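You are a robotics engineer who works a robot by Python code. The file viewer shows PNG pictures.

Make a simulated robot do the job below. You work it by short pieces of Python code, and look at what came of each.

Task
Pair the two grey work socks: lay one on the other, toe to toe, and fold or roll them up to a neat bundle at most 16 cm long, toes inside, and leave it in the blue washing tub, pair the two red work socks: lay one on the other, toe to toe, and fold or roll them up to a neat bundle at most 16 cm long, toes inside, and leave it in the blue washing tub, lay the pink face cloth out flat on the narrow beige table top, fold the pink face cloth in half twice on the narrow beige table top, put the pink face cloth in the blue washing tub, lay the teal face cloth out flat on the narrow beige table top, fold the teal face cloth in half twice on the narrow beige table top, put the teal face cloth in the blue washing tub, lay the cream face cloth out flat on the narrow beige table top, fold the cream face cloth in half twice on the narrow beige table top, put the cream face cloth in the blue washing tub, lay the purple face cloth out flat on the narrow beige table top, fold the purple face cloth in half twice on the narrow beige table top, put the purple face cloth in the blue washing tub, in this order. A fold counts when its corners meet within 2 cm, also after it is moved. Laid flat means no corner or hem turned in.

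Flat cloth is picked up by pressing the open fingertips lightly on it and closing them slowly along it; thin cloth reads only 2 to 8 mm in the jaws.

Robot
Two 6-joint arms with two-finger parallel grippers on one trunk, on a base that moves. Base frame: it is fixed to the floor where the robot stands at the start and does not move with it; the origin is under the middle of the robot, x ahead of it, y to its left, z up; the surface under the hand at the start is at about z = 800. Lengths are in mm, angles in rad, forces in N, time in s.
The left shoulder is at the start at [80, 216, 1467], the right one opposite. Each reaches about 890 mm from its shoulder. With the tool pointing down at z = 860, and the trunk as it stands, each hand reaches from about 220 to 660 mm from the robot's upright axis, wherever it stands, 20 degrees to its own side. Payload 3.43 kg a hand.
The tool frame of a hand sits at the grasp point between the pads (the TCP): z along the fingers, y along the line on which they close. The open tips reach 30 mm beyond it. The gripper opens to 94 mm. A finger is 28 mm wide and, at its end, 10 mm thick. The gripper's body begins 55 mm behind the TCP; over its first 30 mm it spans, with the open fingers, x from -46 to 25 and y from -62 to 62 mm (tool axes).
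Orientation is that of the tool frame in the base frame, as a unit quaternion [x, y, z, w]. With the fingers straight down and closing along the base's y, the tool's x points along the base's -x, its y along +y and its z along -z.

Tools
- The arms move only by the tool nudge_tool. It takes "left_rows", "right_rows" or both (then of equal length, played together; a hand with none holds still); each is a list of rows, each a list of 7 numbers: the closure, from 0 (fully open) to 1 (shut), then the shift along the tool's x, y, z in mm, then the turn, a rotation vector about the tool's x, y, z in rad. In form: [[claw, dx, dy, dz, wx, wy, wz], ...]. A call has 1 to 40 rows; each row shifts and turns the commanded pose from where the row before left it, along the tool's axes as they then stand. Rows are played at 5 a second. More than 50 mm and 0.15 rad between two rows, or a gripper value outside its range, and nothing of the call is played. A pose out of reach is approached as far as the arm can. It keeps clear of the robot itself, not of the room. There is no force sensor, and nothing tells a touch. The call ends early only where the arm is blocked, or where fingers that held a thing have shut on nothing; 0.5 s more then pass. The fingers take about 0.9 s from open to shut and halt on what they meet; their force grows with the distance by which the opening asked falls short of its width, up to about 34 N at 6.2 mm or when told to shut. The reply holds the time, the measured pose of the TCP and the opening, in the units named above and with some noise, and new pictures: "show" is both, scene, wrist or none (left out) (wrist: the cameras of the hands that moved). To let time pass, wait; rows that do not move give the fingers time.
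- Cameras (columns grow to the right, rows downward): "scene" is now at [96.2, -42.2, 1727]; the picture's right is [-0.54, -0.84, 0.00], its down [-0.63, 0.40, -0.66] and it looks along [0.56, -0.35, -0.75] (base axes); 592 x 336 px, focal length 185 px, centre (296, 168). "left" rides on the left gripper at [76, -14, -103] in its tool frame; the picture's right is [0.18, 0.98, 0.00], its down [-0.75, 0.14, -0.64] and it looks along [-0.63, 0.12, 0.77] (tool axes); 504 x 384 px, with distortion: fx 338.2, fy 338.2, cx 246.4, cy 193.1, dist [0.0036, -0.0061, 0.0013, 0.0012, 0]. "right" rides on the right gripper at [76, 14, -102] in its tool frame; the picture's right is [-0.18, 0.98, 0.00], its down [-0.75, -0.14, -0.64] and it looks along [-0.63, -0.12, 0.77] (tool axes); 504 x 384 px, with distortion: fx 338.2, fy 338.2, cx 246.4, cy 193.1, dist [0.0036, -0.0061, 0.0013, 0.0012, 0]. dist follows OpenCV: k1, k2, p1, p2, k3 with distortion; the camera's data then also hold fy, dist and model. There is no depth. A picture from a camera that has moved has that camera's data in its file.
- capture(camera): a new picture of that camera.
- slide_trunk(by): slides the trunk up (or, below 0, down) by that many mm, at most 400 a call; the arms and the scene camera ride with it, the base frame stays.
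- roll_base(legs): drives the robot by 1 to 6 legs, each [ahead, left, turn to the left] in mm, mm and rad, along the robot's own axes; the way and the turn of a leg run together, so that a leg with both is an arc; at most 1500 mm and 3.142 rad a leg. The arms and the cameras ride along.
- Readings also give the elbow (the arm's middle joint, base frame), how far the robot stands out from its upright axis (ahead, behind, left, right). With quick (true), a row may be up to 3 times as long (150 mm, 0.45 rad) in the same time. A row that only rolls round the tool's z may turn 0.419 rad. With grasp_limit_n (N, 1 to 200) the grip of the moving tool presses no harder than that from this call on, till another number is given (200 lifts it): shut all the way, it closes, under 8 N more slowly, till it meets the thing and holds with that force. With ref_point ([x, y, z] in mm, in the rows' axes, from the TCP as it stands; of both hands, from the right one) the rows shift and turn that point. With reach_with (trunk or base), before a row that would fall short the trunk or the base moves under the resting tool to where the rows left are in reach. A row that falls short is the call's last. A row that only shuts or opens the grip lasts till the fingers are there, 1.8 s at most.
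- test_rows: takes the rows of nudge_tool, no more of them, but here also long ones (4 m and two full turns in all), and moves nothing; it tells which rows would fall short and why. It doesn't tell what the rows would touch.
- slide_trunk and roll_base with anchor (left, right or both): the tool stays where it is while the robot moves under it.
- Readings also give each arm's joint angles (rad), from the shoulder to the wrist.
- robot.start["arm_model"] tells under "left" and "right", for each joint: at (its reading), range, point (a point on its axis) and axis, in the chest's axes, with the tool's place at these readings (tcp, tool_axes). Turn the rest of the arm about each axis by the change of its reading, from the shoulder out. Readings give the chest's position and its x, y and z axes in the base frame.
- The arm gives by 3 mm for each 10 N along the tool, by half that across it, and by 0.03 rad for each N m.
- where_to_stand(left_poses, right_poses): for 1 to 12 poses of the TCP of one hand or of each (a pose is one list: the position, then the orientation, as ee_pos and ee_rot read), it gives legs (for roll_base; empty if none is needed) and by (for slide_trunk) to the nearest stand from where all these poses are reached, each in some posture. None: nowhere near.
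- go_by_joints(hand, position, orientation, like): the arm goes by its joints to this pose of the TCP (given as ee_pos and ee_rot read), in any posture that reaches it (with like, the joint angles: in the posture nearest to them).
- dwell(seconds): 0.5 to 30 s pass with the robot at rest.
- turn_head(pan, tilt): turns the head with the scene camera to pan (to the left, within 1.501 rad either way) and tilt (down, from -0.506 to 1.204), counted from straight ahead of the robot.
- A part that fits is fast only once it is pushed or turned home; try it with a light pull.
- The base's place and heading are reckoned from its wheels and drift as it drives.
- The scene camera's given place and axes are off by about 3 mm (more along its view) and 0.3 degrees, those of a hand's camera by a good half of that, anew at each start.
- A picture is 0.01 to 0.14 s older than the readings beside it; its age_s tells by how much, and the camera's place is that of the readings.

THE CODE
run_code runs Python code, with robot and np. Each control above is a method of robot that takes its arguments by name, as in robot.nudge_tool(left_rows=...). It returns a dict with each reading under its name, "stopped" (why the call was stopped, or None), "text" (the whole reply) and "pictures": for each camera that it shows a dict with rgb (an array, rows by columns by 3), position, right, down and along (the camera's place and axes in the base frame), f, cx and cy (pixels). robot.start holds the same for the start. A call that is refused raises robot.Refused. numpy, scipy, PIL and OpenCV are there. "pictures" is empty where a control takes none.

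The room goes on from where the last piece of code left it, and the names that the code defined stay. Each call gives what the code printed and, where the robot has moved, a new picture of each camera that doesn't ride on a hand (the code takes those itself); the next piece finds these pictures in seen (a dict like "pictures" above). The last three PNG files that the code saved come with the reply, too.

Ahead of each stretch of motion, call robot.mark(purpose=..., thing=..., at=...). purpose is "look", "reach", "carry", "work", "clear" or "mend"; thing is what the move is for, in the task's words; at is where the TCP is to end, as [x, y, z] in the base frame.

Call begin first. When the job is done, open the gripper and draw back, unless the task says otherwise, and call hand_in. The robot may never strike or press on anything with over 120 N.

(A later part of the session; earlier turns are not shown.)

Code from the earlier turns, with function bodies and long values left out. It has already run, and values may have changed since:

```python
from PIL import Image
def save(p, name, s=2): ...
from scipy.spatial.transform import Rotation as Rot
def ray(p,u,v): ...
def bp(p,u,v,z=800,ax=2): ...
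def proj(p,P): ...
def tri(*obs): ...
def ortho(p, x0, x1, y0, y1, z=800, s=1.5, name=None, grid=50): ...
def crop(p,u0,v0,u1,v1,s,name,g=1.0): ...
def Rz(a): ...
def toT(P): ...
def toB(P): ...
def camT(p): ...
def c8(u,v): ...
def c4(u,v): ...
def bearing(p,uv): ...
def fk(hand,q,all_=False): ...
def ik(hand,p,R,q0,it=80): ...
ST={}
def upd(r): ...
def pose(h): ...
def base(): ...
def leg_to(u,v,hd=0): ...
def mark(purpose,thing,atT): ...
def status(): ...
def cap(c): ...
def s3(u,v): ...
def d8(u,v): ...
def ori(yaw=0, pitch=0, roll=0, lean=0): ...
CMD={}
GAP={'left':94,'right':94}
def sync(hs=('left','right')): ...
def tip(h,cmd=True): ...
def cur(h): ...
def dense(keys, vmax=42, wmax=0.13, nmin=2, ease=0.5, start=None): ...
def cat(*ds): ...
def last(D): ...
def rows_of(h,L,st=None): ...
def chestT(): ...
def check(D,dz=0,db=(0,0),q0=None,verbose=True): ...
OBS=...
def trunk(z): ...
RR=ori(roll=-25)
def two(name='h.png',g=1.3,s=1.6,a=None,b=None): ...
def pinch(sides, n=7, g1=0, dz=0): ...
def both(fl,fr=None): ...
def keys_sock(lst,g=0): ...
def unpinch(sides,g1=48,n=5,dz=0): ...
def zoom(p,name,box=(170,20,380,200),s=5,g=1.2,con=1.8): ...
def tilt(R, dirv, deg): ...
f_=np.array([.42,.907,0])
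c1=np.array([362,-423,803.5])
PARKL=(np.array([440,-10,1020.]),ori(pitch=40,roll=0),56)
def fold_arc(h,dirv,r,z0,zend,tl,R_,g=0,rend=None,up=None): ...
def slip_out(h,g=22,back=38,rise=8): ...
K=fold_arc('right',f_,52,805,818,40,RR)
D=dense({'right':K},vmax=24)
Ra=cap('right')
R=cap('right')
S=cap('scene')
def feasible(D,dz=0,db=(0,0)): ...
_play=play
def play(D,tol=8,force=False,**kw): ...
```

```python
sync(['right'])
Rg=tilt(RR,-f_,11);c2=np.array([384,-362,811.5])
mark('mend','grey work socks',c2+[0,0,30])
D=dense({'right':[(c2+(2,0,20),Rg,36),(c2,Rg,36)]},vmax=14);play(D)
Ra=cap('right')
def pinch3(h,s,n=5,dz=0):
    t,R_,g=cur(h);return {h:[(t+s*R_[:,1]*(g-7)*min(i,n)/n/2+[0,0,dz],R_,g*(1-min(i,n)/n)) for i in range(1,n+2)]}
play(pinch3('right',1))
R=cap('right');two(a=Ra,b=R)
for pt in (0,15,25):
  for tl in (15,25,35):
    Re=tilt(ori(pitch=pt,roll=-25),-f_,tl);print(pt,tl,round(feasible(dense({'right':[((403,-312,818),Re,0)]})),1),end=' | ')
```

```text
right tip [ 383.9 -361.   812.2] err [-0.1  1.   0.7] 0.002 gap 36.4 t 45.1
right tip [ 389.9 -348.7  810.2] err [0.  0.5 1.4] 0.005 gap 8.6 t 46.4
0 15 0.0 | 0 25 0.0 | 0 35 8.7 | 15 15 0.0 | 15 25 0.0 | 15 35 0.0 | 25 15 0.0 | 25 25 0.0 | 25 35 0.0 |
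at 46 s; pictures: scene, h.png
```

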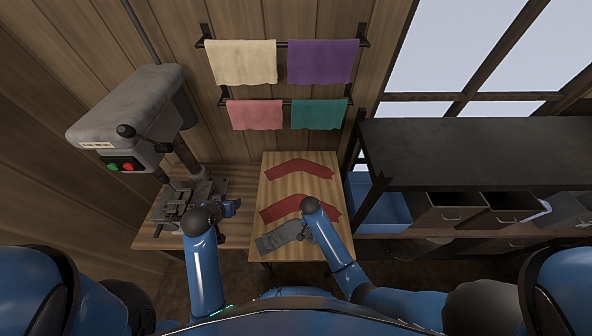

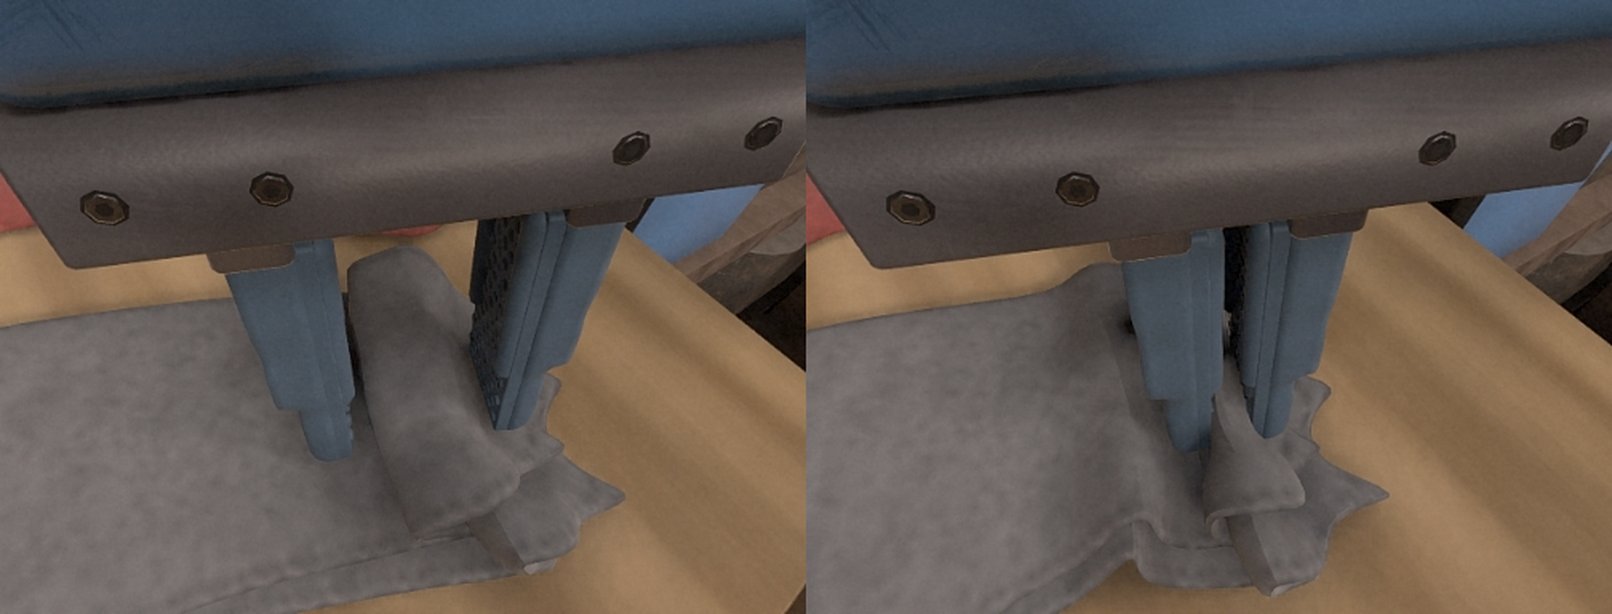

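```python
t0=tip('right')
K=[(t0+(0,0,30)-3*f_,tilt(RR,-f_,4),0),(t0+(0,0,47)+4*f_,tilt(RR,-f_,4),0),(t0+(0,0,36)+26*f_,tilt(RR,-f_,12),0),(t0+(0,0,11)+40*f_,tilt(ori(pitch=4,roll=-25),-f_,27),0)]
mark('work','grey work socks',K[-1][0]+[0,0,27])
D=dense({'right':K},vmax=18);check(D);play(D);R=cap('right');save(R['rgb'][::-1,::-1],'r.png')
```

```text
right 8 rows; ik err max 0.0 @ 6 clear (66, 'table', 30) @ 7 dq 0.15 
  qmin [-0.63 -0.02  0.    1.38 -0.29 -1.98  0.84] qmax [-0.42  0.24  0.    1.86 -0.05 -1.85  0.99]
right tip [ 406.8 -312.4  820. ] err [-0.   0.4  0.3] 0.003 gap 5.8 t 48.6
at 49 s; pictures: scene, r.png
```

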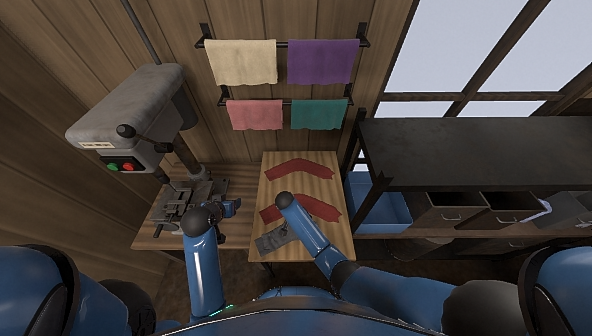

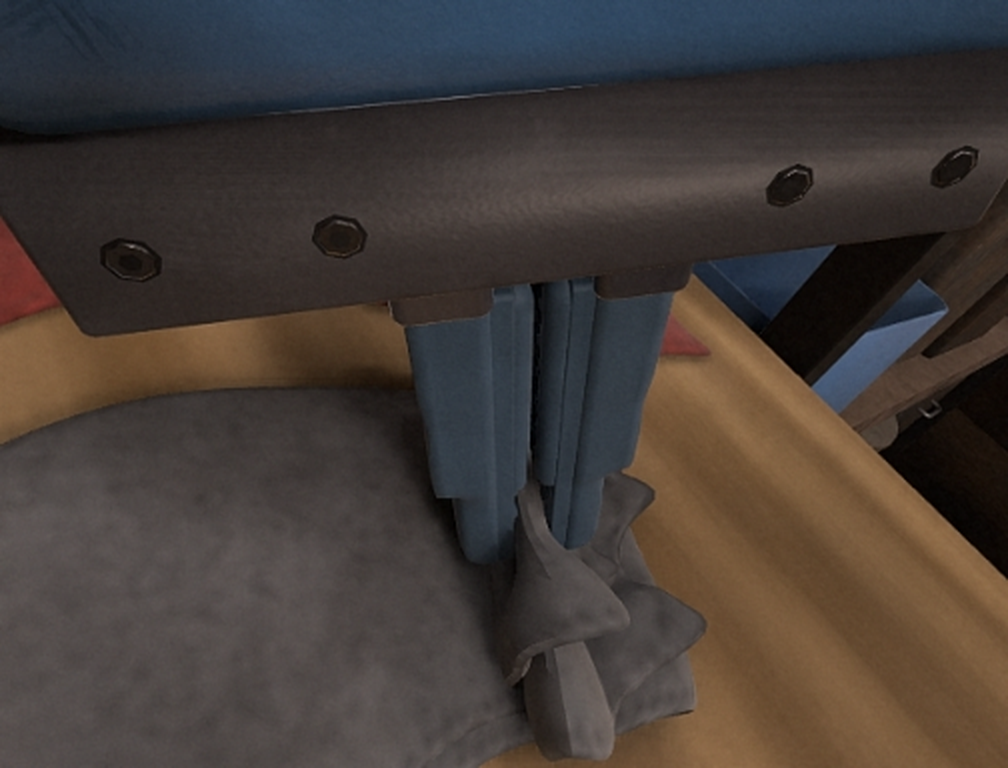

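```python
t,Rr,_=cur('right');y=Rr[:,1]*np.sign(Rr[2,1])
mark('clear','grey work socks',(390,-200,920))
D={'right':[(t+6*f_,Rr,0),(t+6*f_+y*6,Rr,20),(t+6*f_+y*6,Rr,20),(t+14*f_+y*6+[0,0,5],Rr,20),(t+26*f_+y*6+[0,0,14],Rr,20)]}
D=cat(D,dense({'right':[((425,-250,880),ori(roll=0),36),((430,-200,900),ori(roll=26,pitch=0),44)]},start=last(D)))
check(D);play(D);R=cap('right');S=cap('scene');save(R['rgb'][::-1,::-1],'r.png')
Image.fromarray(np.hstack([ortho(S,270,520,-420,-50,806,2.2),ortho(R,270,520,-420,-50,806,2.2)])).save('o.png')
```

```text
right 15 rows; ik err max 0.1 @ 4 clear (66, 'table', 30) @ 0 dq 0.12 
  qmin [-0.67  0.17  0.    1.36 -0.29 -2.01  0.21] qmax [-0.57  0.29  0.    1.73  0.   -1.9   1.  ]
right tip [ 429.6 -199.2  899.8] err [-0.4  0.9 -0.2] 0.005 gap 43.9 t 52.2
at 52 s; pictures: scene, r.png, o.png
```

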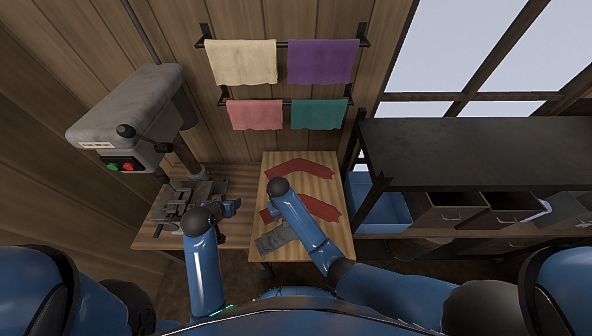

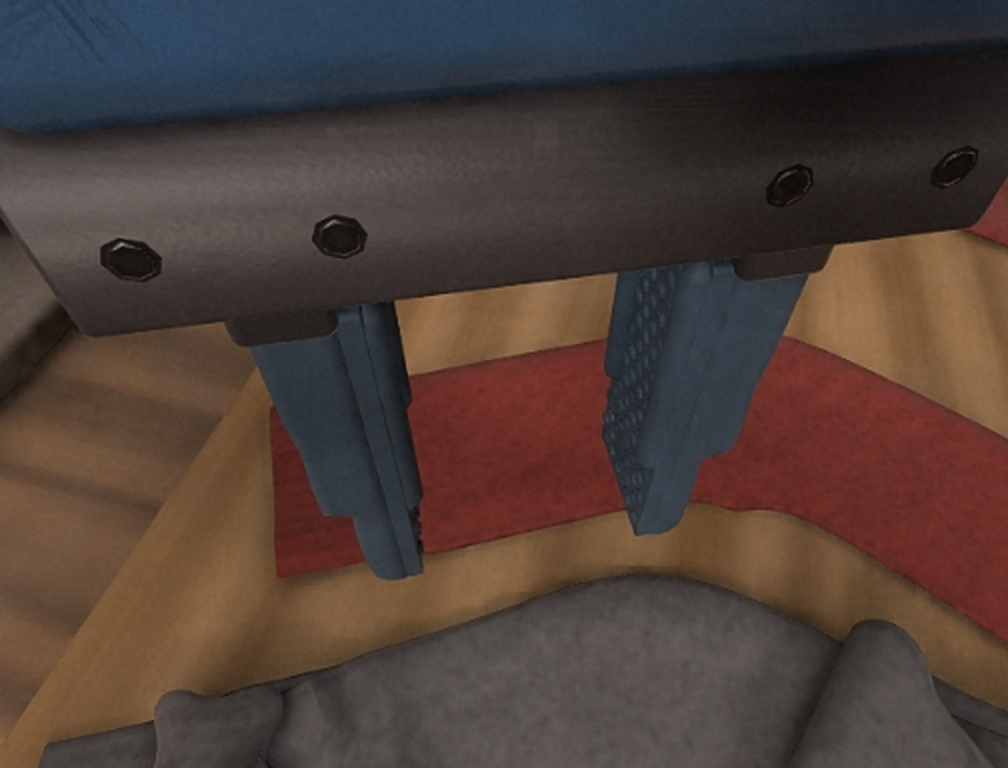

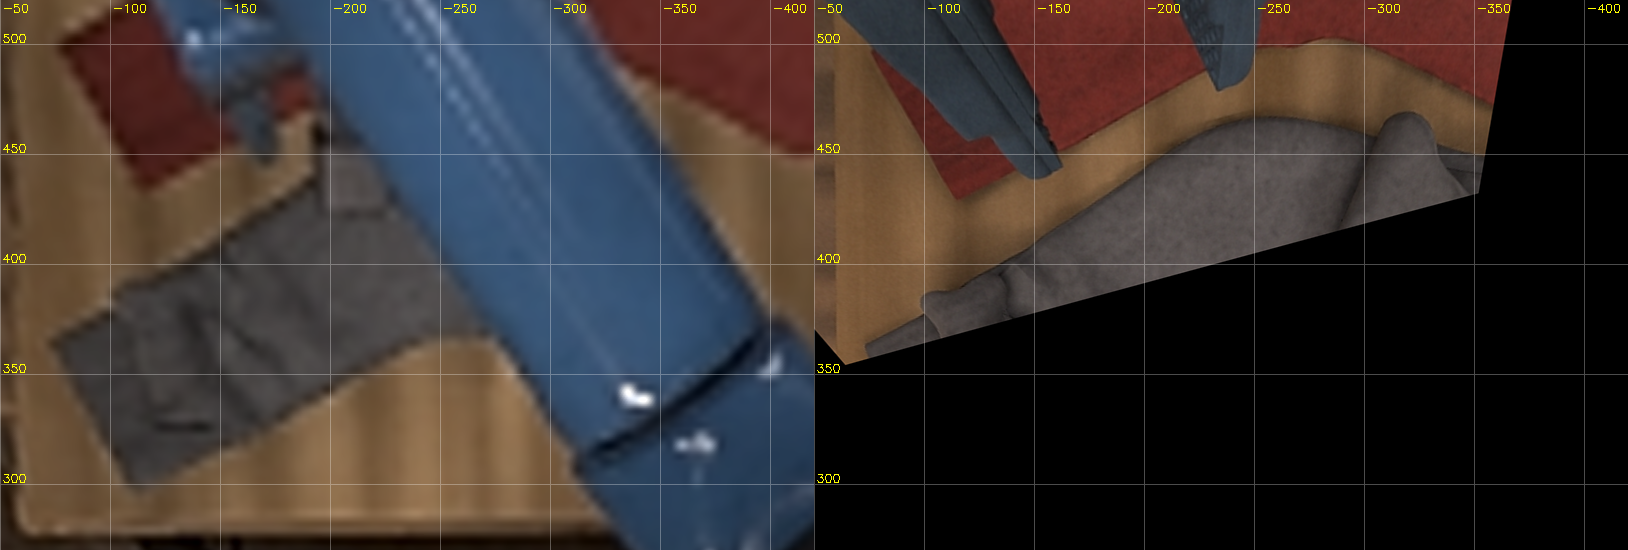

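```python
c3=np.array([372,-177,803.5]);RL2=ori(roll=27)
mark('reach','grey work socks',c3+[0,0,30])
D=dense({'right':[(c3+(3,0,25),RL2,44),(c3,RL2,44)]},vmax=[35,14]);play(D)
Ra=cap('right')
play(pinch({'right':-1},n=6,dz=.5))
R=cap('right');two(a=Ra,b=R)
def heel_fold(h,vC,ang,zend,short,tl,z0=805,lift=0):
    t,_,_=cur(h);r=abs(t[1]-vC);s=np.sign(vC-t[1]);K=[];ph=np.radians(ang)
    for a,fr in ((30,0),(60,.05),(90,.2),(120,.55),(150,.9),(180,1)):
        A=np.radians(a);rr=r-short*max(0,a-90)/90
        p=np.array([t[0],vC-s*rr*np.cos(A),z0+(r+lift)*np.sin(A)*(1 if a<=90 else 1-short/r*(a-90)/90)+(zend-z0)*max(0,a-90)/90])
        rd=np.array([np.cos(ph),np.sin(ph)*np.cos(A),abs(np.sin(ph))*np.sin(A)]);x=-rd
        z=np.array([0,0,-1.]);z-=x*(z@x);z/=np.linalg.norm(z);Rk=np.c_[x,np.cross(z,x),z]
        Rk=Rot.from_rotvec(rd*np.radians(-s*tl*fr)).as_matrix()@Rk
        K.append((p,Rk,0))
    return K
K=heel_fold('right',-274,27,830,12,38)
for k in K: print(k[0].round(),k[1][:,2].round(2))
D=dense({'right':K},vmax=30);check(D)
```

```text
right tip [ 371.6 -176.9  805.1] err [-0.4  0.3  1.6] 0.004 gap 43.9 t 53.8
right tip [ 380.4 -193.4  805.3] err [-0.5  0.8  1.3] 0.006 gap 7.2 t 55.4
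[ 381. -205.  845.] [ 0.21  0.09 -0.97]
[ 381. -234.  874.] [ 0.37  0.13 -0.92]
[ 381. -274.  885.] [ 0.45  0.13 -0.88]
[ 381. -312.  879.] [ 0.44  0.26 -0.86]
[ 381. -336.  857.] [ 0.4   0.44 -0.81]
[ 381. -342.  830.] [ 0.28  0.55 -0.79]
right 13 rows; ik err max 0.0 @ 9 clear (57, 'table', 26) @ 12 dq 0.18 
  qmin [-0.78 -0.41  0.    1.61 -0.2  -1.66  0.29] qmax [-0.02  0.11  0.    2.17  0.6  -1.18  0.69]
at 55 s; pictures: scene, h.png
```

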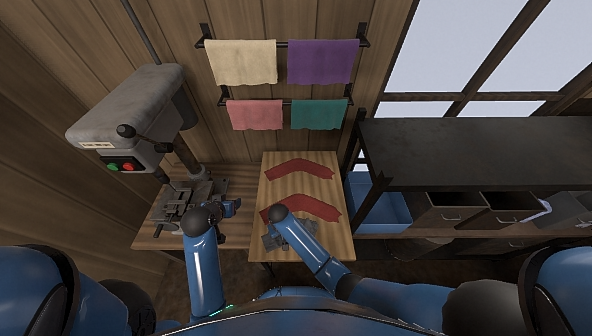

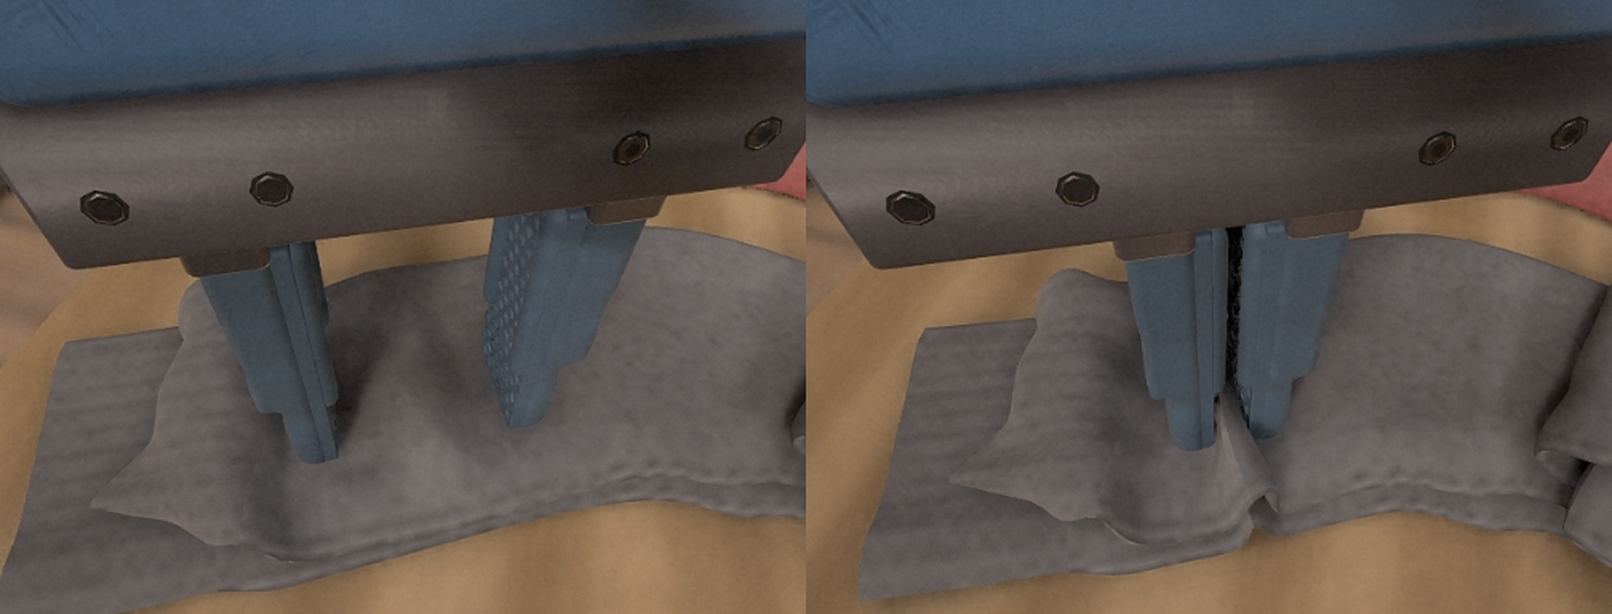

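```python
mark('work','grey work socks',K[-1][0]+[0,0,24])
play(D);R=cap('right');S=cap('scene');save(R['rgb'][::-1,::-1],'r.png');crop(S,255,195,345,270,10,'c.png',1.5)
```

```text
right tip [ 381.1 -341.5  830.3] err [0.2 0.1 0.3] 0.002 gap 6.8 t 58.5
at 59 s; pictures: scene, r.png, c.png
```

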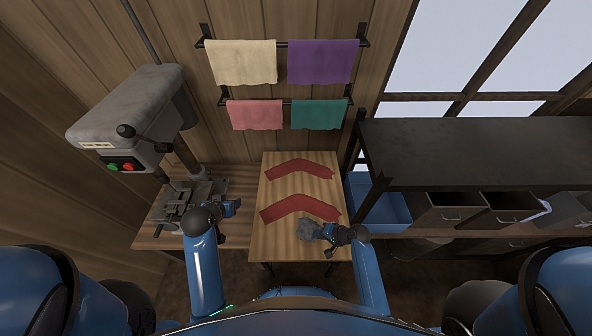

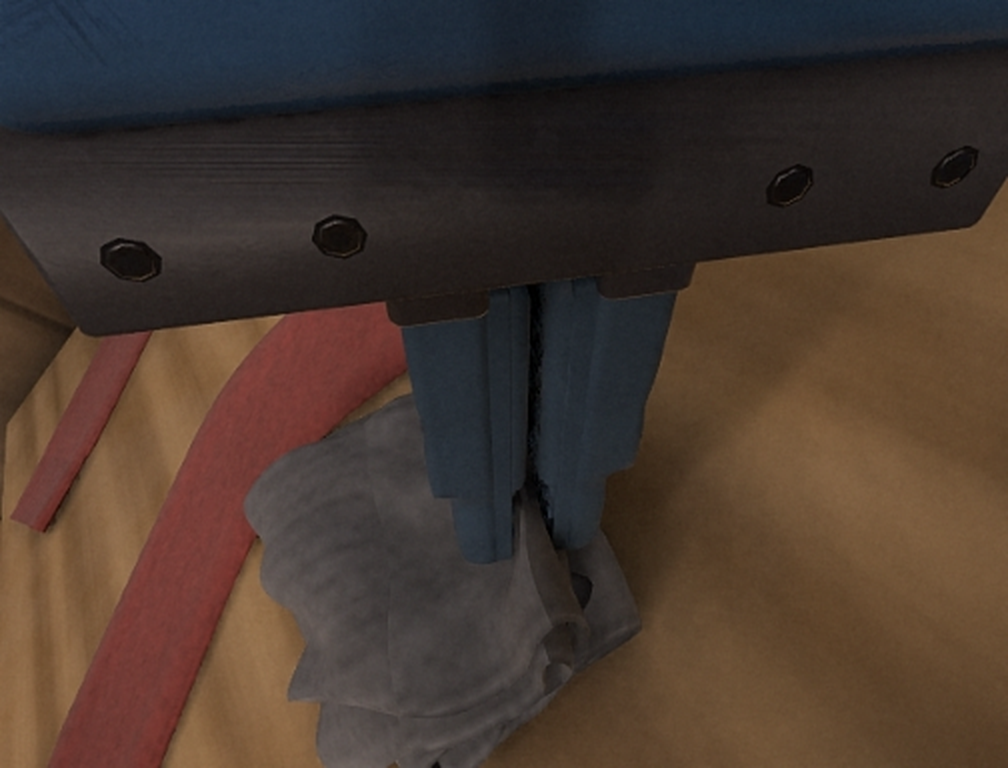

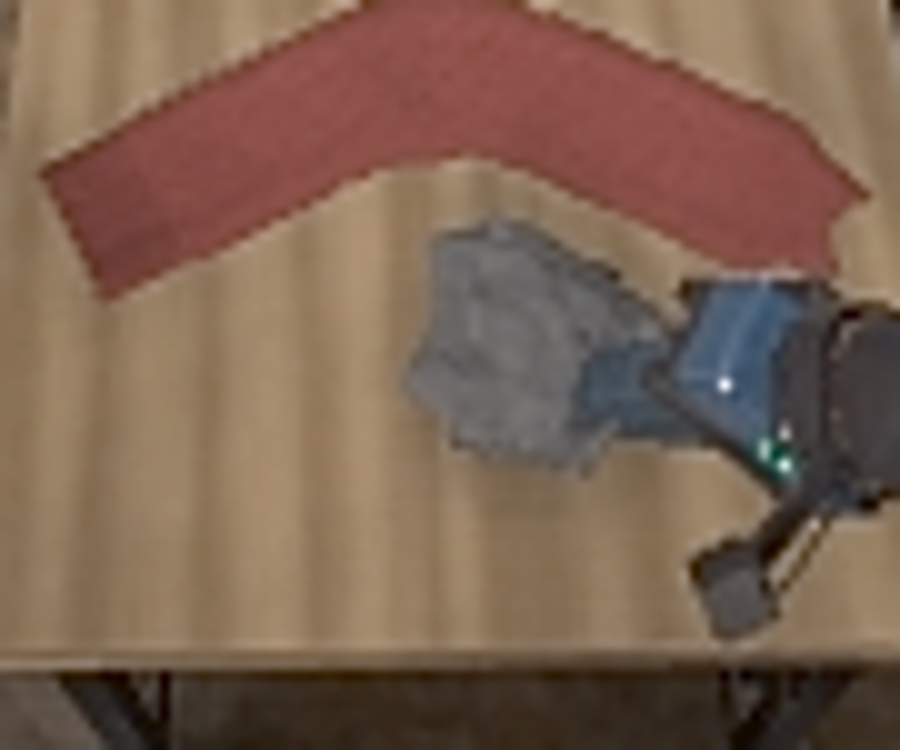

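```python
t,Rr,_=cur('right');y=Rr[:,1]*np.sign(Rr[2,1])
mark('clear','grey work socks',(360,-335,930))
t1=t-6*f_
D={'right':[(t1,Rr,0),(t1+y*6,Rr,20),(t1+y*6,Rr,20),(t1-8*f_+y*6+[0,0,5],Rr,20),(t1-20*f_+y*6+[0,0,14],Rr,20)]}
D=cat(D,dense({'right':[((350,-368,875),tilt(RR,f_,18),45),((352,-335,905),RR,80)]},start=last(D)))
check(D);play(D);R=cap('right');S=cap('scene');save(R['rgb'][::-1,::-1],'r.png')
Image.fromarray(np.hstack([ortho(S,290,520,-420,-200,818,3.5),ortho(R,290,520,-420,-200,818,3.5)])).save('o.png')
```

```text
right 12 rows; ik err max 8.2 @ 11 clear (57, 'table', 26) @ 0 dq 0.12 
  qmin [-0.48 -0.36  0.    1.94  0.   -2.01  0.38] qmax [ 0.06 -0.08  0.    2.18  0.61 -1.32  0.91]
Traceback (most recent call last):
  File "code28", line 7, in <module>
    check(D);play(D);R=cap('right');S=cap('scene');save(R['rgb'][::-1,::-1],'r.png')
             ~~~~^^^
  File "code22", line 13, in play
    if w>1.5 and not force: raise RuntimeError('IK error %.1f, nothing played'%w)
                            ^^^^^^^^^^^^^^^^^^^^^^^^^^^^^^^^^^^^^^^^^^^^^^^^^^^^^
RuntimeError: IK error 8.2, nothing played
at 59 s; pictures: none, as the robot has not moved
```

```python
D={'right':[(t1,Rr,0),(t1+y*6,Rr,20),(t1+y*6,Rr,20),(t1-8*f_+y*6+[0,0,5],Rr,20),(t1-20*f_+y*6+[0,0,14],Rr,20)]}
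D=cat(D,dense({'right':[((352,-368,870),tilt(RR,f_,18),45),((360,-335,890),ori(roll=-20,pitch=4),80)]},start=last(D)))
check(D);play(D);R=cap('right');S=cap('scene');save(R['rgb'][::-1,::-1],'r.png')
Image.fromarray(np.hstack([ortho(S,290,520,-420,-200,818,3.5),ortho(R,290,520,-420,-200,818,3.5)])).save('o.png')
```

```text
right 12 rows; ik err max 0.0 @ 10 clear (57, 'table', 26) @ 0 dq 0.12 
  qmin [-0.49 -0.36  0.    1.94 -0.03 -1.92  0.38] qmax [ 0.06 -0.12  0.    2.16  0.61 -1.32  0.83]
right tip [ 360.1 -335.   890.5] err [0.3 0.1 0.5] 0.008 gap 80.3 t 62.4
at 62 s; pictures: scene, r.png, o.png
```

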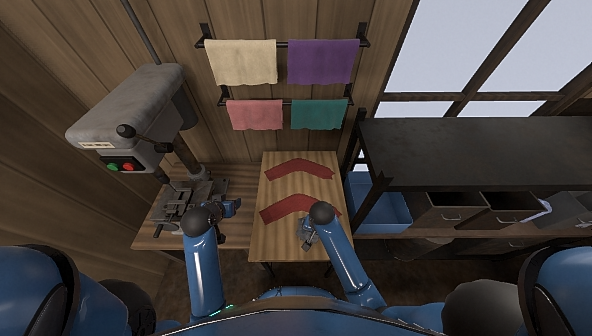

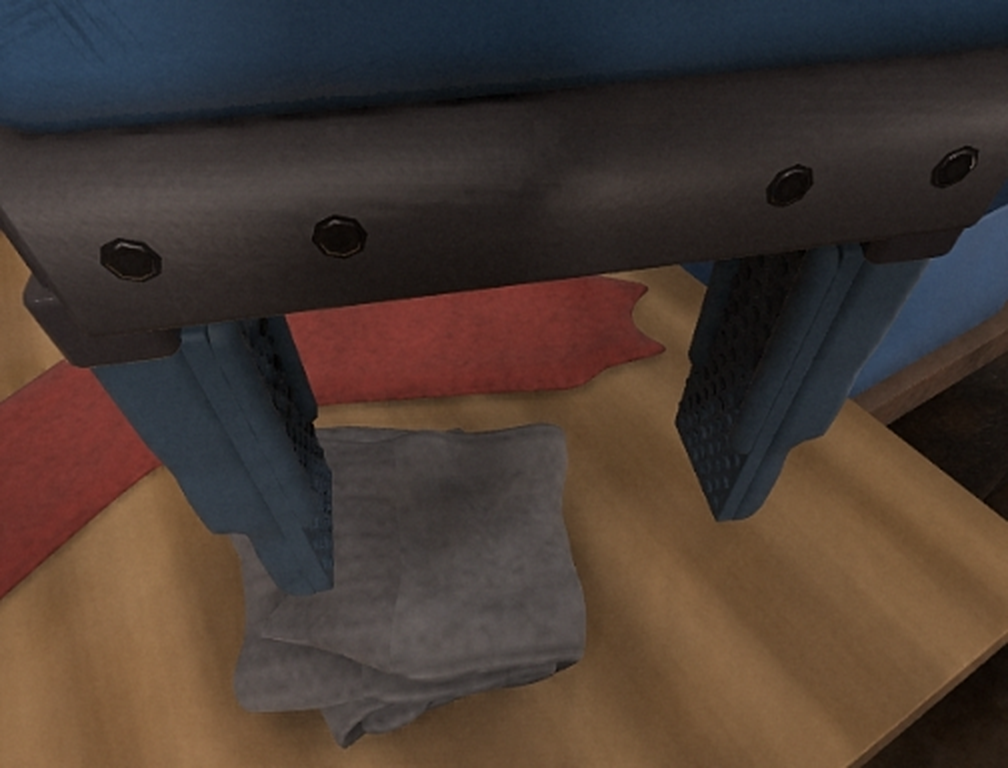

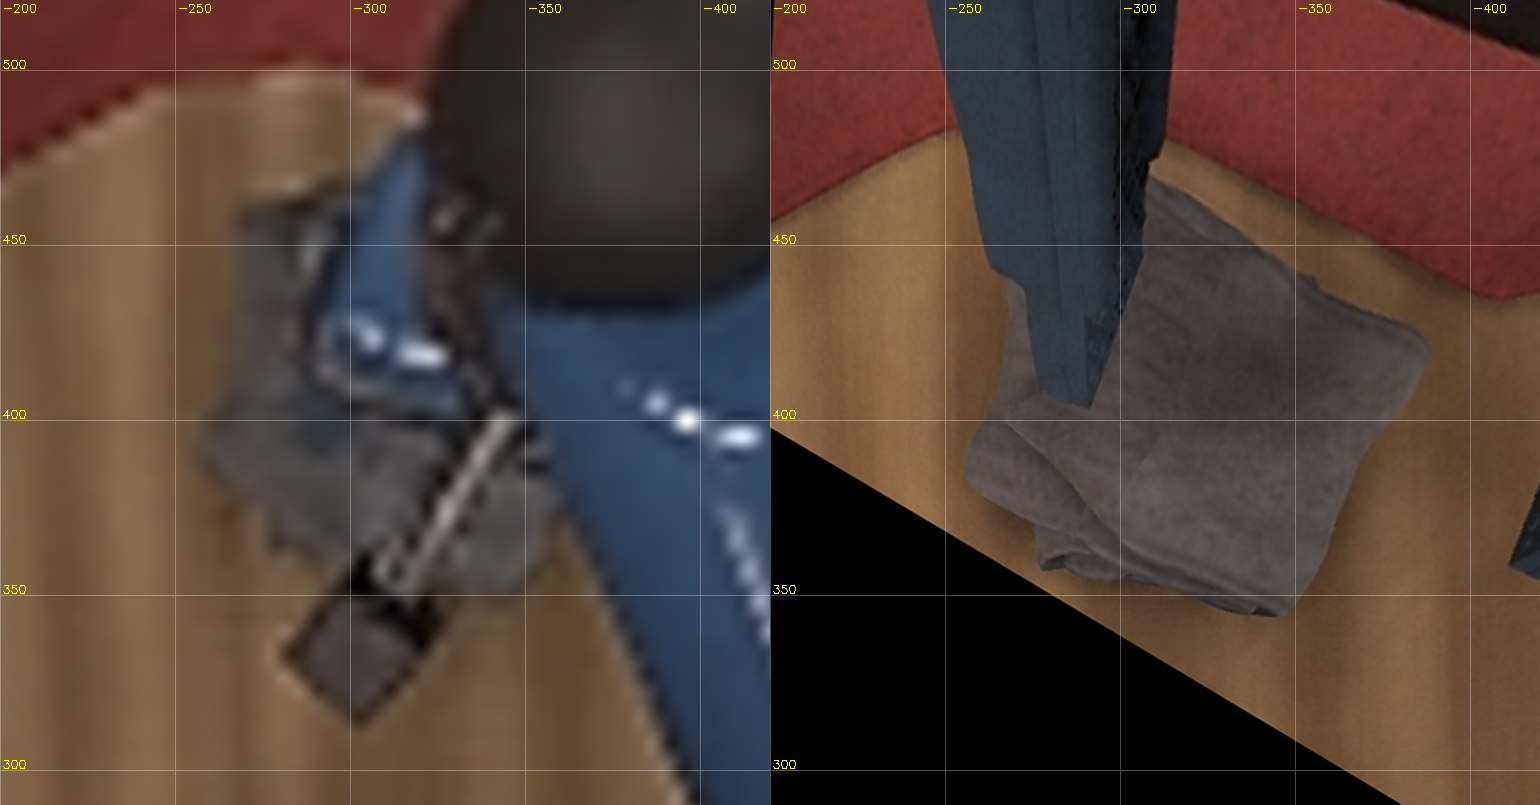

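```python
Rb=ori(roll=-17);cb=np.array([398,-319,806.])
mark('reach','grey work socks',cb+[0,0,30])
D=dense({'right':[(cb+(-4,-2,45),Rb,94),(cb,Rb,94)]},vmax=[35,14]);play(D,tol=14)
Ra=cap('right')
t=tip('right')
play({'right':[(t,Rb,g) for g in (82,70,58,46,34,22,10,0,0)]},grasp_limit_n=10,tol=14)
R=cap('right');two(a=Ra,b=R)
```

```text
right tip [ 397.9 -318.2  807.9] err [-0.2  0.6  1.9] 0.006 gap 93.2 t 64.0
STOPPED: stopped in row 5 (right hand): the held thing left the tool; the commanded pose is now the measured one
time_s: 74.6
left_ee_pos: [407.9, -101.6, 1042.7]
left_ee_rot: [0.099, 0.934, -0.039, 0.34]
left_finger_gap: 56.2
left_joint angles: [0.166, -0.274, 0.0, 2.499, 0.106, -1.534, -0.124]
left_elbow: [5.0, -58.0, 1036.0]
right_ee_pos: [319.7, -397.3, 838.8]
right_ee_rot: [0.255, 0.967, 0.004, 0.002]
right_finger_gap: 33.8
right_joint angles: [-0.457, -0.003, 0.0, 1.726, 0.005, -1.716, 0.754]
right_elbow: [8.0, -474.0, 1032.0]
right joints allow a turn about the tool's z of: [2.094, -3.665]
trunk travel left (down, up): [-726.0, 114.0]
robot x, y, heading: [-56.3, -254.7, -0.22]
stands out: [450.0, 360.0, 350.0, 380.0]
chest position: [-57.7, -254.1, 1394.8]
chest axes: [[0.9758, -0.2187, 0.0001], [0.2187, 0.9758, 0.0], [-0.0001, 0.0001, 1.0]]
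head pan, tilt: [-0.002, 0.902]
stopped in row 5 (right hand): the held thing left the tool; the commanded pose is now the measured one
right tip [ 399.1 -317.3  808.8] err [1.  1.4 2.8] 0.009 gap 33.8 t 74.6
time_s: 74.6
left_ee_pos: [407.9, -101.6, 1042.7]
left_ee_rot: [0.099, 0.934, -0.039, 0.34]
left_finger_gap: 56.2
left_joint angles: [0.166, -0.274, 0.0, 2.499, 0.106, -1.534, -0.124]
left_elbow: [5.0, -58.0, 1036.0]
right_ee_pos: [319.7, -397.3, 838.8]
right_ee_rot: [0.255, 0.967, 0.004, 0.002]
right_finger_gap: 33.8
right_joint angles: [-0.457, -0.003, 0.0, 1.726, 0.005, -1.716, 0.754]
right_elbow: [8.0, -474.0, 1032.0]
right joints allow a turn about the tool's z of: [2.094, -3.665]
trunk travel left (down, up): [-726.0, 114.0]
robot x, y, heading: [-56.3, -254.7, -0.22]
stands out: [450.0, 360.0, 350.0, 380.0]
chest position: [-57.7, -254.1, 1394.8]
chest axes: [[0.9758, -0.2187, 0.0001], [0.2187, 0.9758, 0.0], [-0.0001, 0.0001, 1.0]]
head pan, tilt: [-0.002, 0.902]
stopped in row 5 (right hand): the held thing left the tool; the commanded pose is now the measured one
Traceback (most recent call last):
  File "code30", line 7, in <module>
    play({'right':[(t,Rb,g) for g in (82,70,58,46,34,22,10,0,0)]},grasp_limit_n=10,tol=14)
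    ~~~~^^^^^^^^^^^^^^^^^^^^^^^^^^^^^^^^^^^^^^^^^^^^^^^^^^^^^^^^^^^^^^^^^^^^^^^^^^^^^^^^^^
  File "code22", line 17, in play
    print(r['text']);raise RuntimeError('fell short')
                     ^^^^^^^^^^^^^^^^^^^^^^^^^^^^^^^^
RuntimeError: fell short
at 75 s; pictures: scene
```

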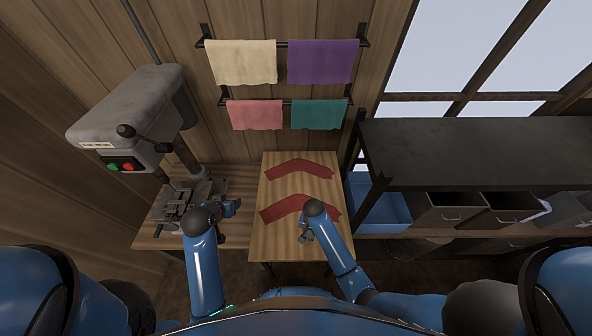

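```python
sync(['right']);GAP['right']=34
R=cap('right');two(a=Ra,b=R,g=1.6);S=cap('scene');crop(S,275,195,345,265,10,'c.png',1.5)
```

```text
at 75 s; pictures: h.png, c.png
```

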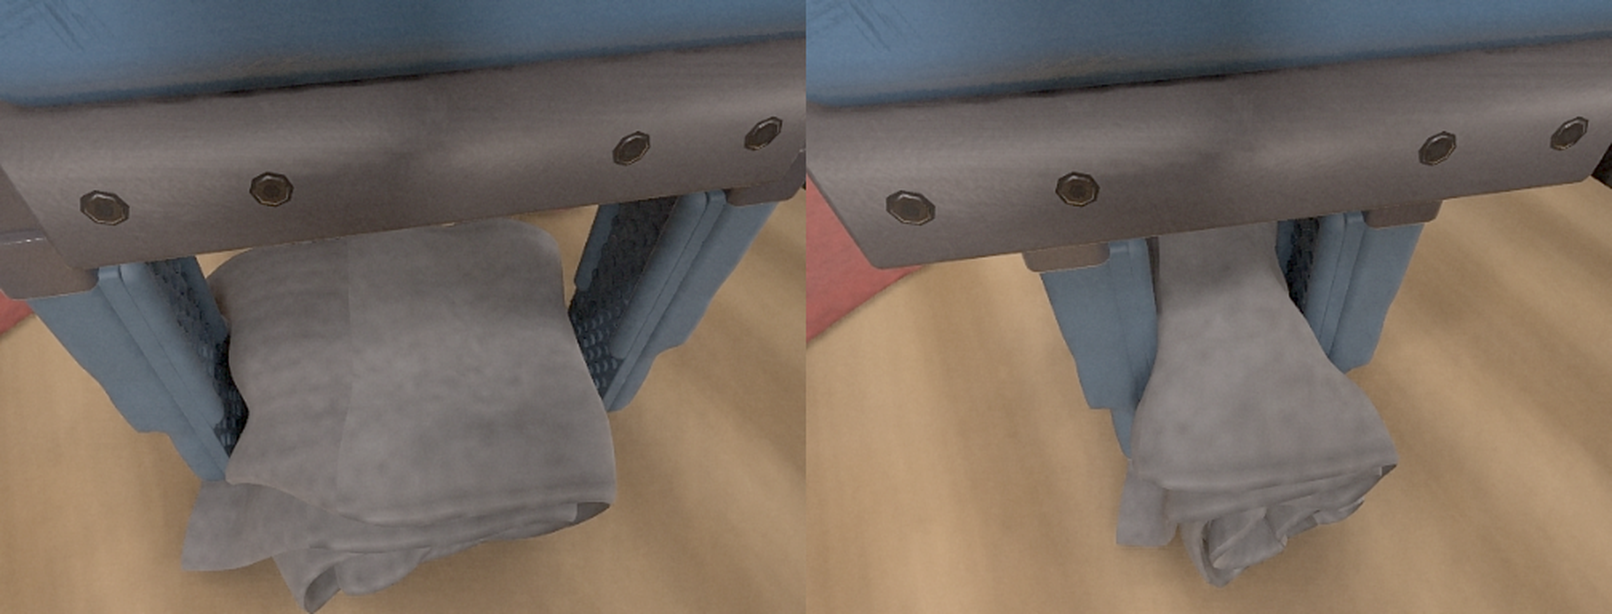

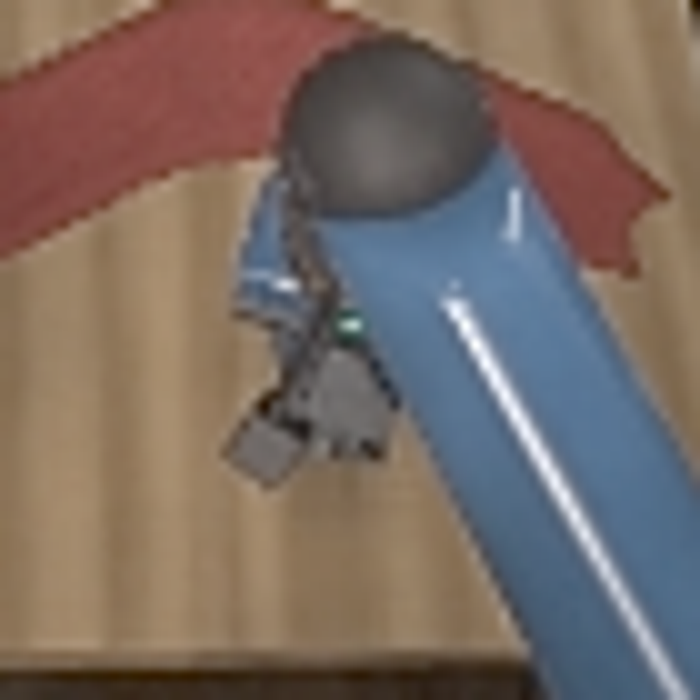

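```python
t=tip('right');Rb=CMD['right'][1]
play({'right':[(t,Rb,0)]},grasp_limit_n=6,tol=14)
mark('carry','grey work socks',(552,-640,700))
D=dense({'right':[(t+(-3,0,30),Rb,0),((340,-400,865),ori(pitch=10,roll=-5),0)]},vmax=[20,35]);check(D);play(D)
R=cap('right');save(R['rgb'][::-1,::-1],'r.png');S=cap('scene');crop(S,275,175,385,275,8,'c.png',1.5)
```

```text
right tip [ 399.5 -317.1  808.7] err [ 0.3  0.4 -0.1] 0.004 gap 31.3 t 75.8
right 6 rows; ik err max 0.0 @ 4 clear (82, 'post', 20) @ 5 dq 0.14 
  qmin [-0.46 -0.33  0.    1.76 -0.06 -1.83  0.41] qmax [-0.33 -0.    0.    2.19  0.01 -1.7   0.76]
right tip [ 339.8 -400.4  865.3] err [-0.2 -0.2  0.3] 0.006 gap 28.1 t 77.5
at 78 s; pictures: scene, r.png, c.png
```

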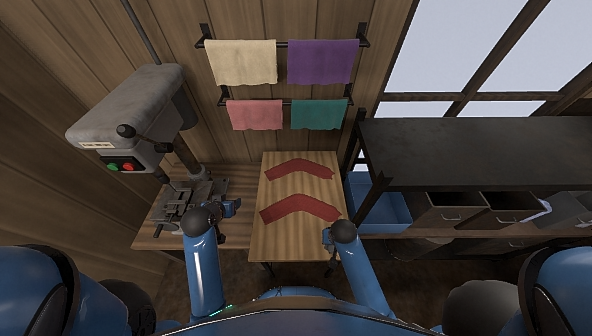

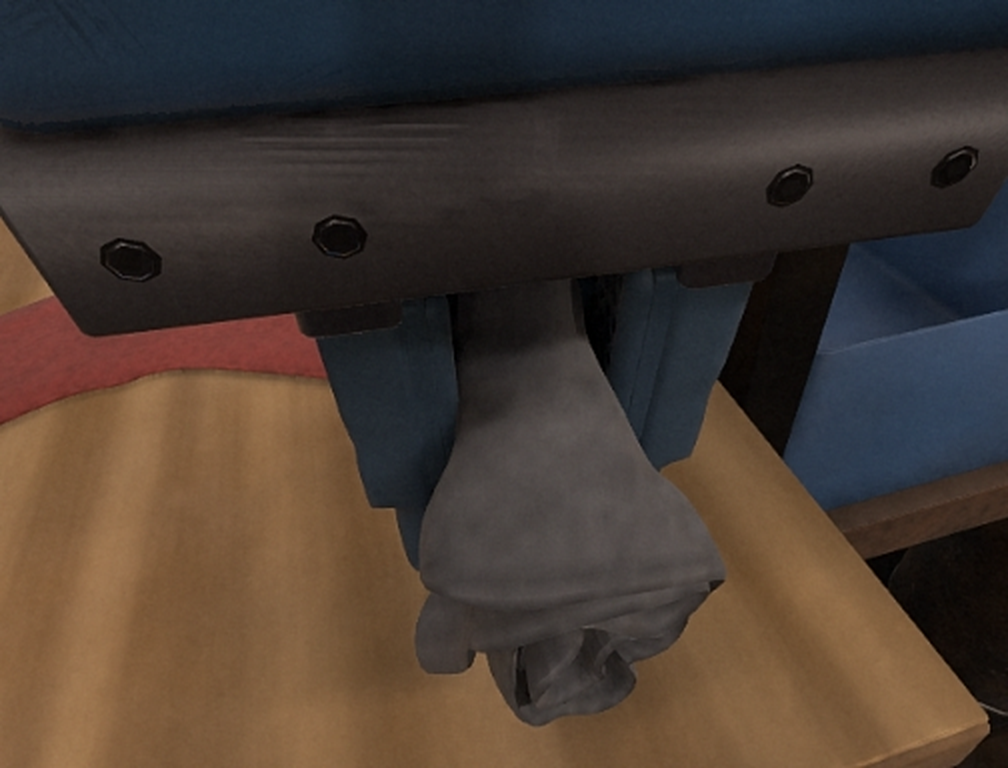

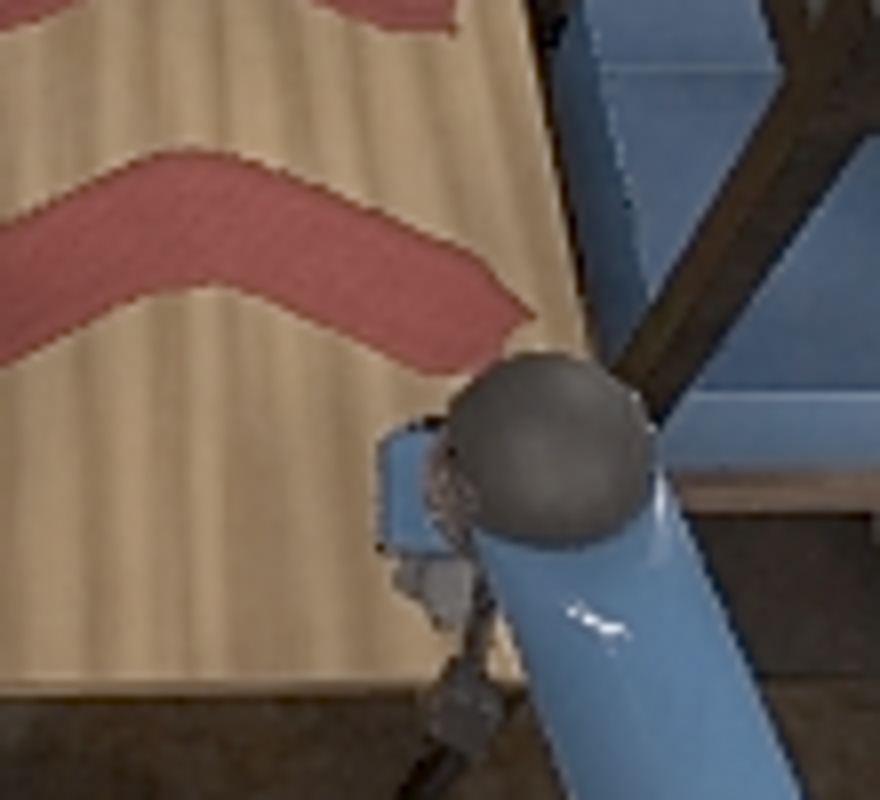

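```python
def go(u,v,hd=0,**kw):
    r=upd(robot.roll_base(legs=[leg_to(u,v,hd)],**kw));sync();print('base',base(),'t',ST['time_s']);return r
go(0,-465)
S=cap('scene');R=cap('right');crop(S,230,110,430,290,6,'c.png',1.7);crop({'rgb':R['rgb'][::-1,::-1]},0,0,504,384,2,'r.png',1.6);status()
```

```text
base (array([   2.60942907, -458.68377002]), -0.0040000000000000036) t 83.2
t 83.2 base [   3. -459.] -0.004 chest z 1394.8
left [ 420.4 -213.5 1042.8] z [ 0.64 -0.   -0.77] y [-0.    1.   -0.01] gap 56.2 q [0.166, -0.274, 0.0, 2.499, 0.106, -1.534, -0.124] elb [  18. -257. 1036.]
right [ 333.9 -603.7  894.6] z [ 0.17 -0.01 -0.99] y [0.09 1.   0.01] gap 28.1 q [-0.339, -0.328, 0.0, 2.194, -0.065, -1.703, 0.414] elb [   2. -706. 1040.]
at 83 s; pictures: scene, c.png, r.png
```

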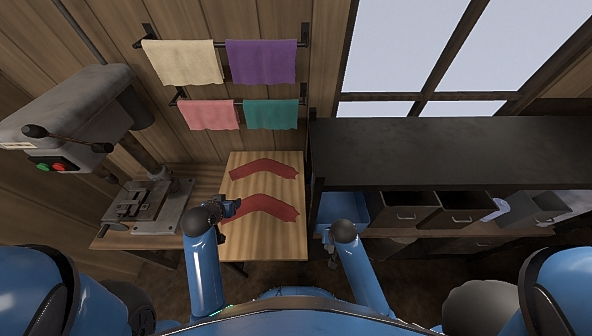

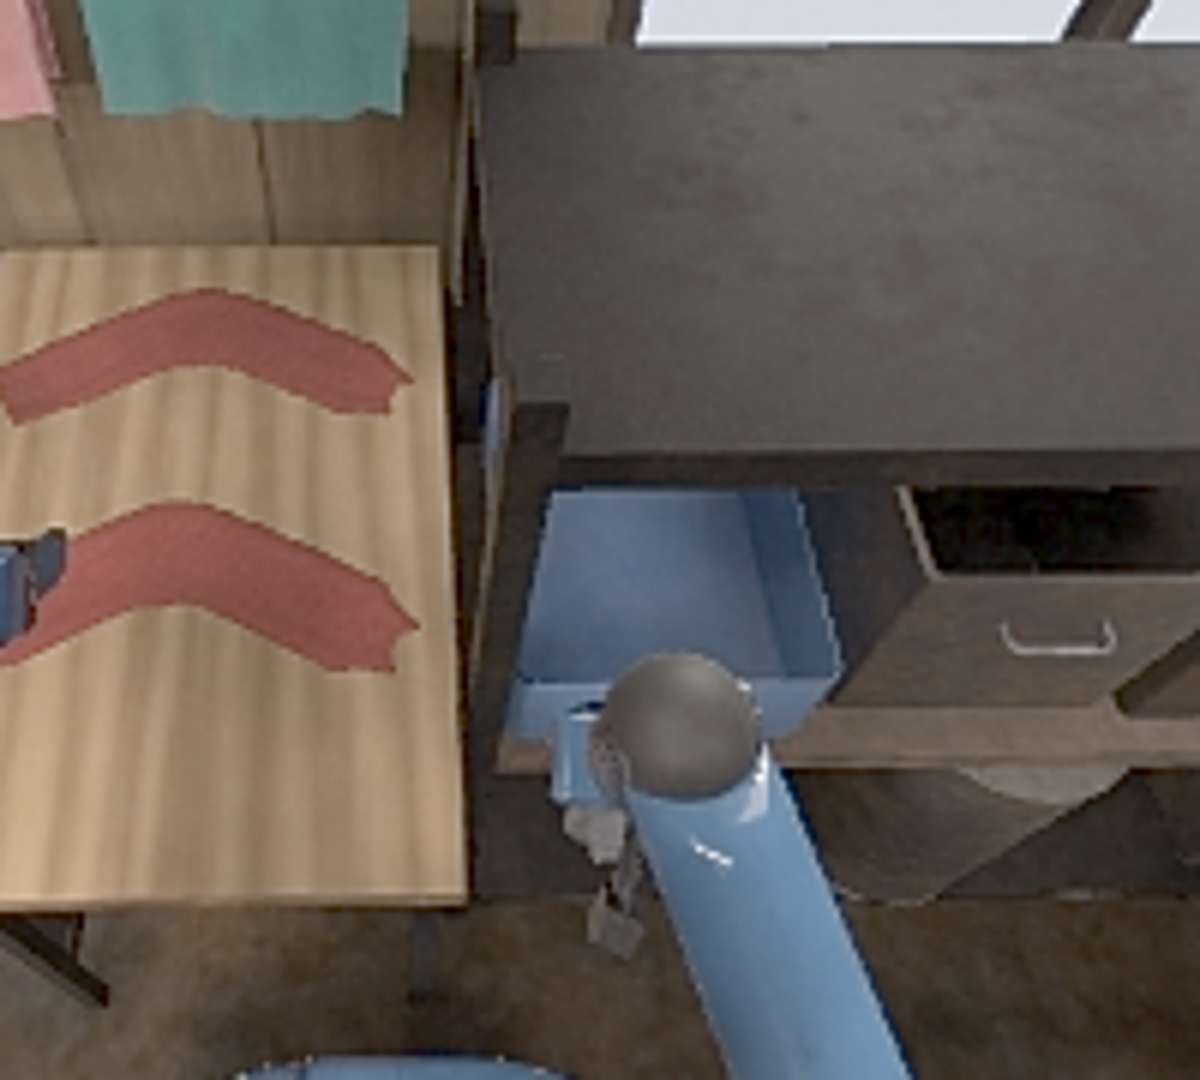

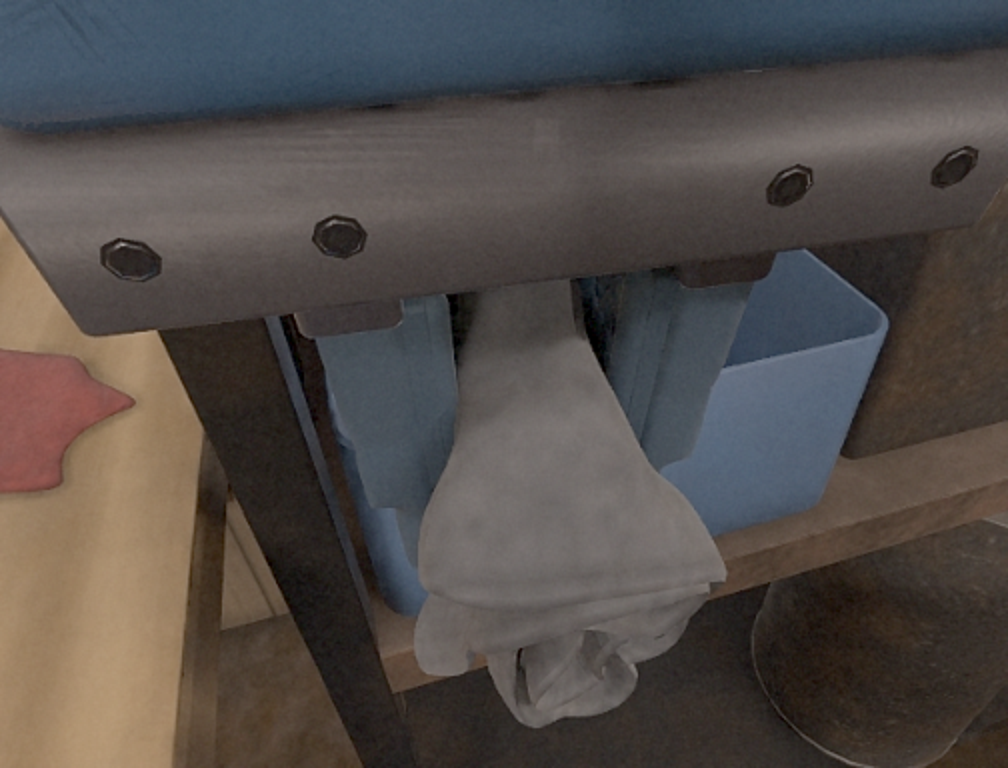

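```python
def e6(u,v): return (230+(u+.5)/6-.5,110+(v+.5)/6-.5)
def fl(u,v,s=2): return (503-((u+.5)/s-.5),383-((v+.5)/s-.5))
def plane_line(p,a,b):
    o,d1=ray(p,*a);_,d2=ray(p,*b);n=np.cross(d1,d2);return n/np.linalg.norm(n),o
def line_v(pa,A,pb,B,v=-700):
    (n1,o1),(n2,o2)=plane_line(pa,*A),plane_line(pb,*B)
    return np.linalg.solve(np.array([n1,n2,[0,1,0]]),[n1@o1,n2@o2,v]).round()
print('front rim',line_v(S,(e6(530,680),e6(825,677)),R,(fl(730,367),fl(860,337))))
print('front bottom',line_v(S,(e6(505,740),e6(780,737)),R,(fl(720,535),fl(810,508))))
print('shelf edge top',line_v(S,(e6(800,757),e6(1190,755)),R,(fl(725,560),fl(1005,470))))
print('rim FR',tri((S,*e6(840,670)),(R,*fl(887,322))))
print('table right edge',bp(S,*e6(468,900),800),bp(S,*e6(438,247),800),bp(R,*fl(200,440),800))
print('post R edge',bp(S,*e6(568,405),426,0),bp(R,*fl(265,320),426,0),bp(R,*fl(160,335),426,0))
print('rim right',bp(S,*e6(797,490),780),'floor right',bp(S,*e6(737,490),655),bp(S,*e6(780,675),655))
```

```text
front rim [ 453. -700.  780.]
front bottom [ 451. -700.  647.]
shelf edge top [ 433. -700.  648.]
rim FR (array([ 457.77180463, -822.87336431,  783.38048508]), [array([0.2, 0.2]), array([1.1, 0.4])])
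table right edge [ 284.856663   -512.37790762  800.        ] [ 915.67440484 -506.83740413  800.        ] [ 456.22461799 -507.13446238  800.        ]
post R edge [ 426.         -548.36492364 1199.88606521] [ 426.         -549.79247594  867.41316087] [ 426.         -520.30386365  868.69229586]
rim right [ 629.90905269 -826.88946916  780.        ] floor right [ 705.46512766 -816.71692669  655.        ] [ 506.26302923 -818.49061727  655.        ]
at 83 s; pictures: none, as the robot has not moved
```

```python
OBS[0]=('post',(426,-552,0),(458,-519,1198))
trunk(1350)
D=dense({'right':[((400,-645,825),ori(pitch=14),0),((500,-650,820),ori(pitch=12),0),((548,-648,770),ori(pitch=3),0),((550,-648,700),ori(),0),((550,-648,664),ori(),0)]},vmax=[38,38,34,30,16]);check(D)
play(D)
R=cap('right');crop({'rgb':R['rgb'][::-1,::-1]},0,0,504,384,2,'r.png',1.6)
```

```text
right 13 rows; ik err max 0.0 @ 6 clear (-1, 'tubF', 32) @ 12 dq 0.23 
  qmin [-0.27 -0.32  0.    0.82 -0.06 -1.68  0.06] qmax [-0.07  0.43  0.    2.19  0.   -1.24  0.32]
right tip [ 550.7 -648.   670.8] err [ 0.4 -0.   6.8] 0.008 gap 28.1 t 87.5
at 88 s; pictures: scene, r.png
```

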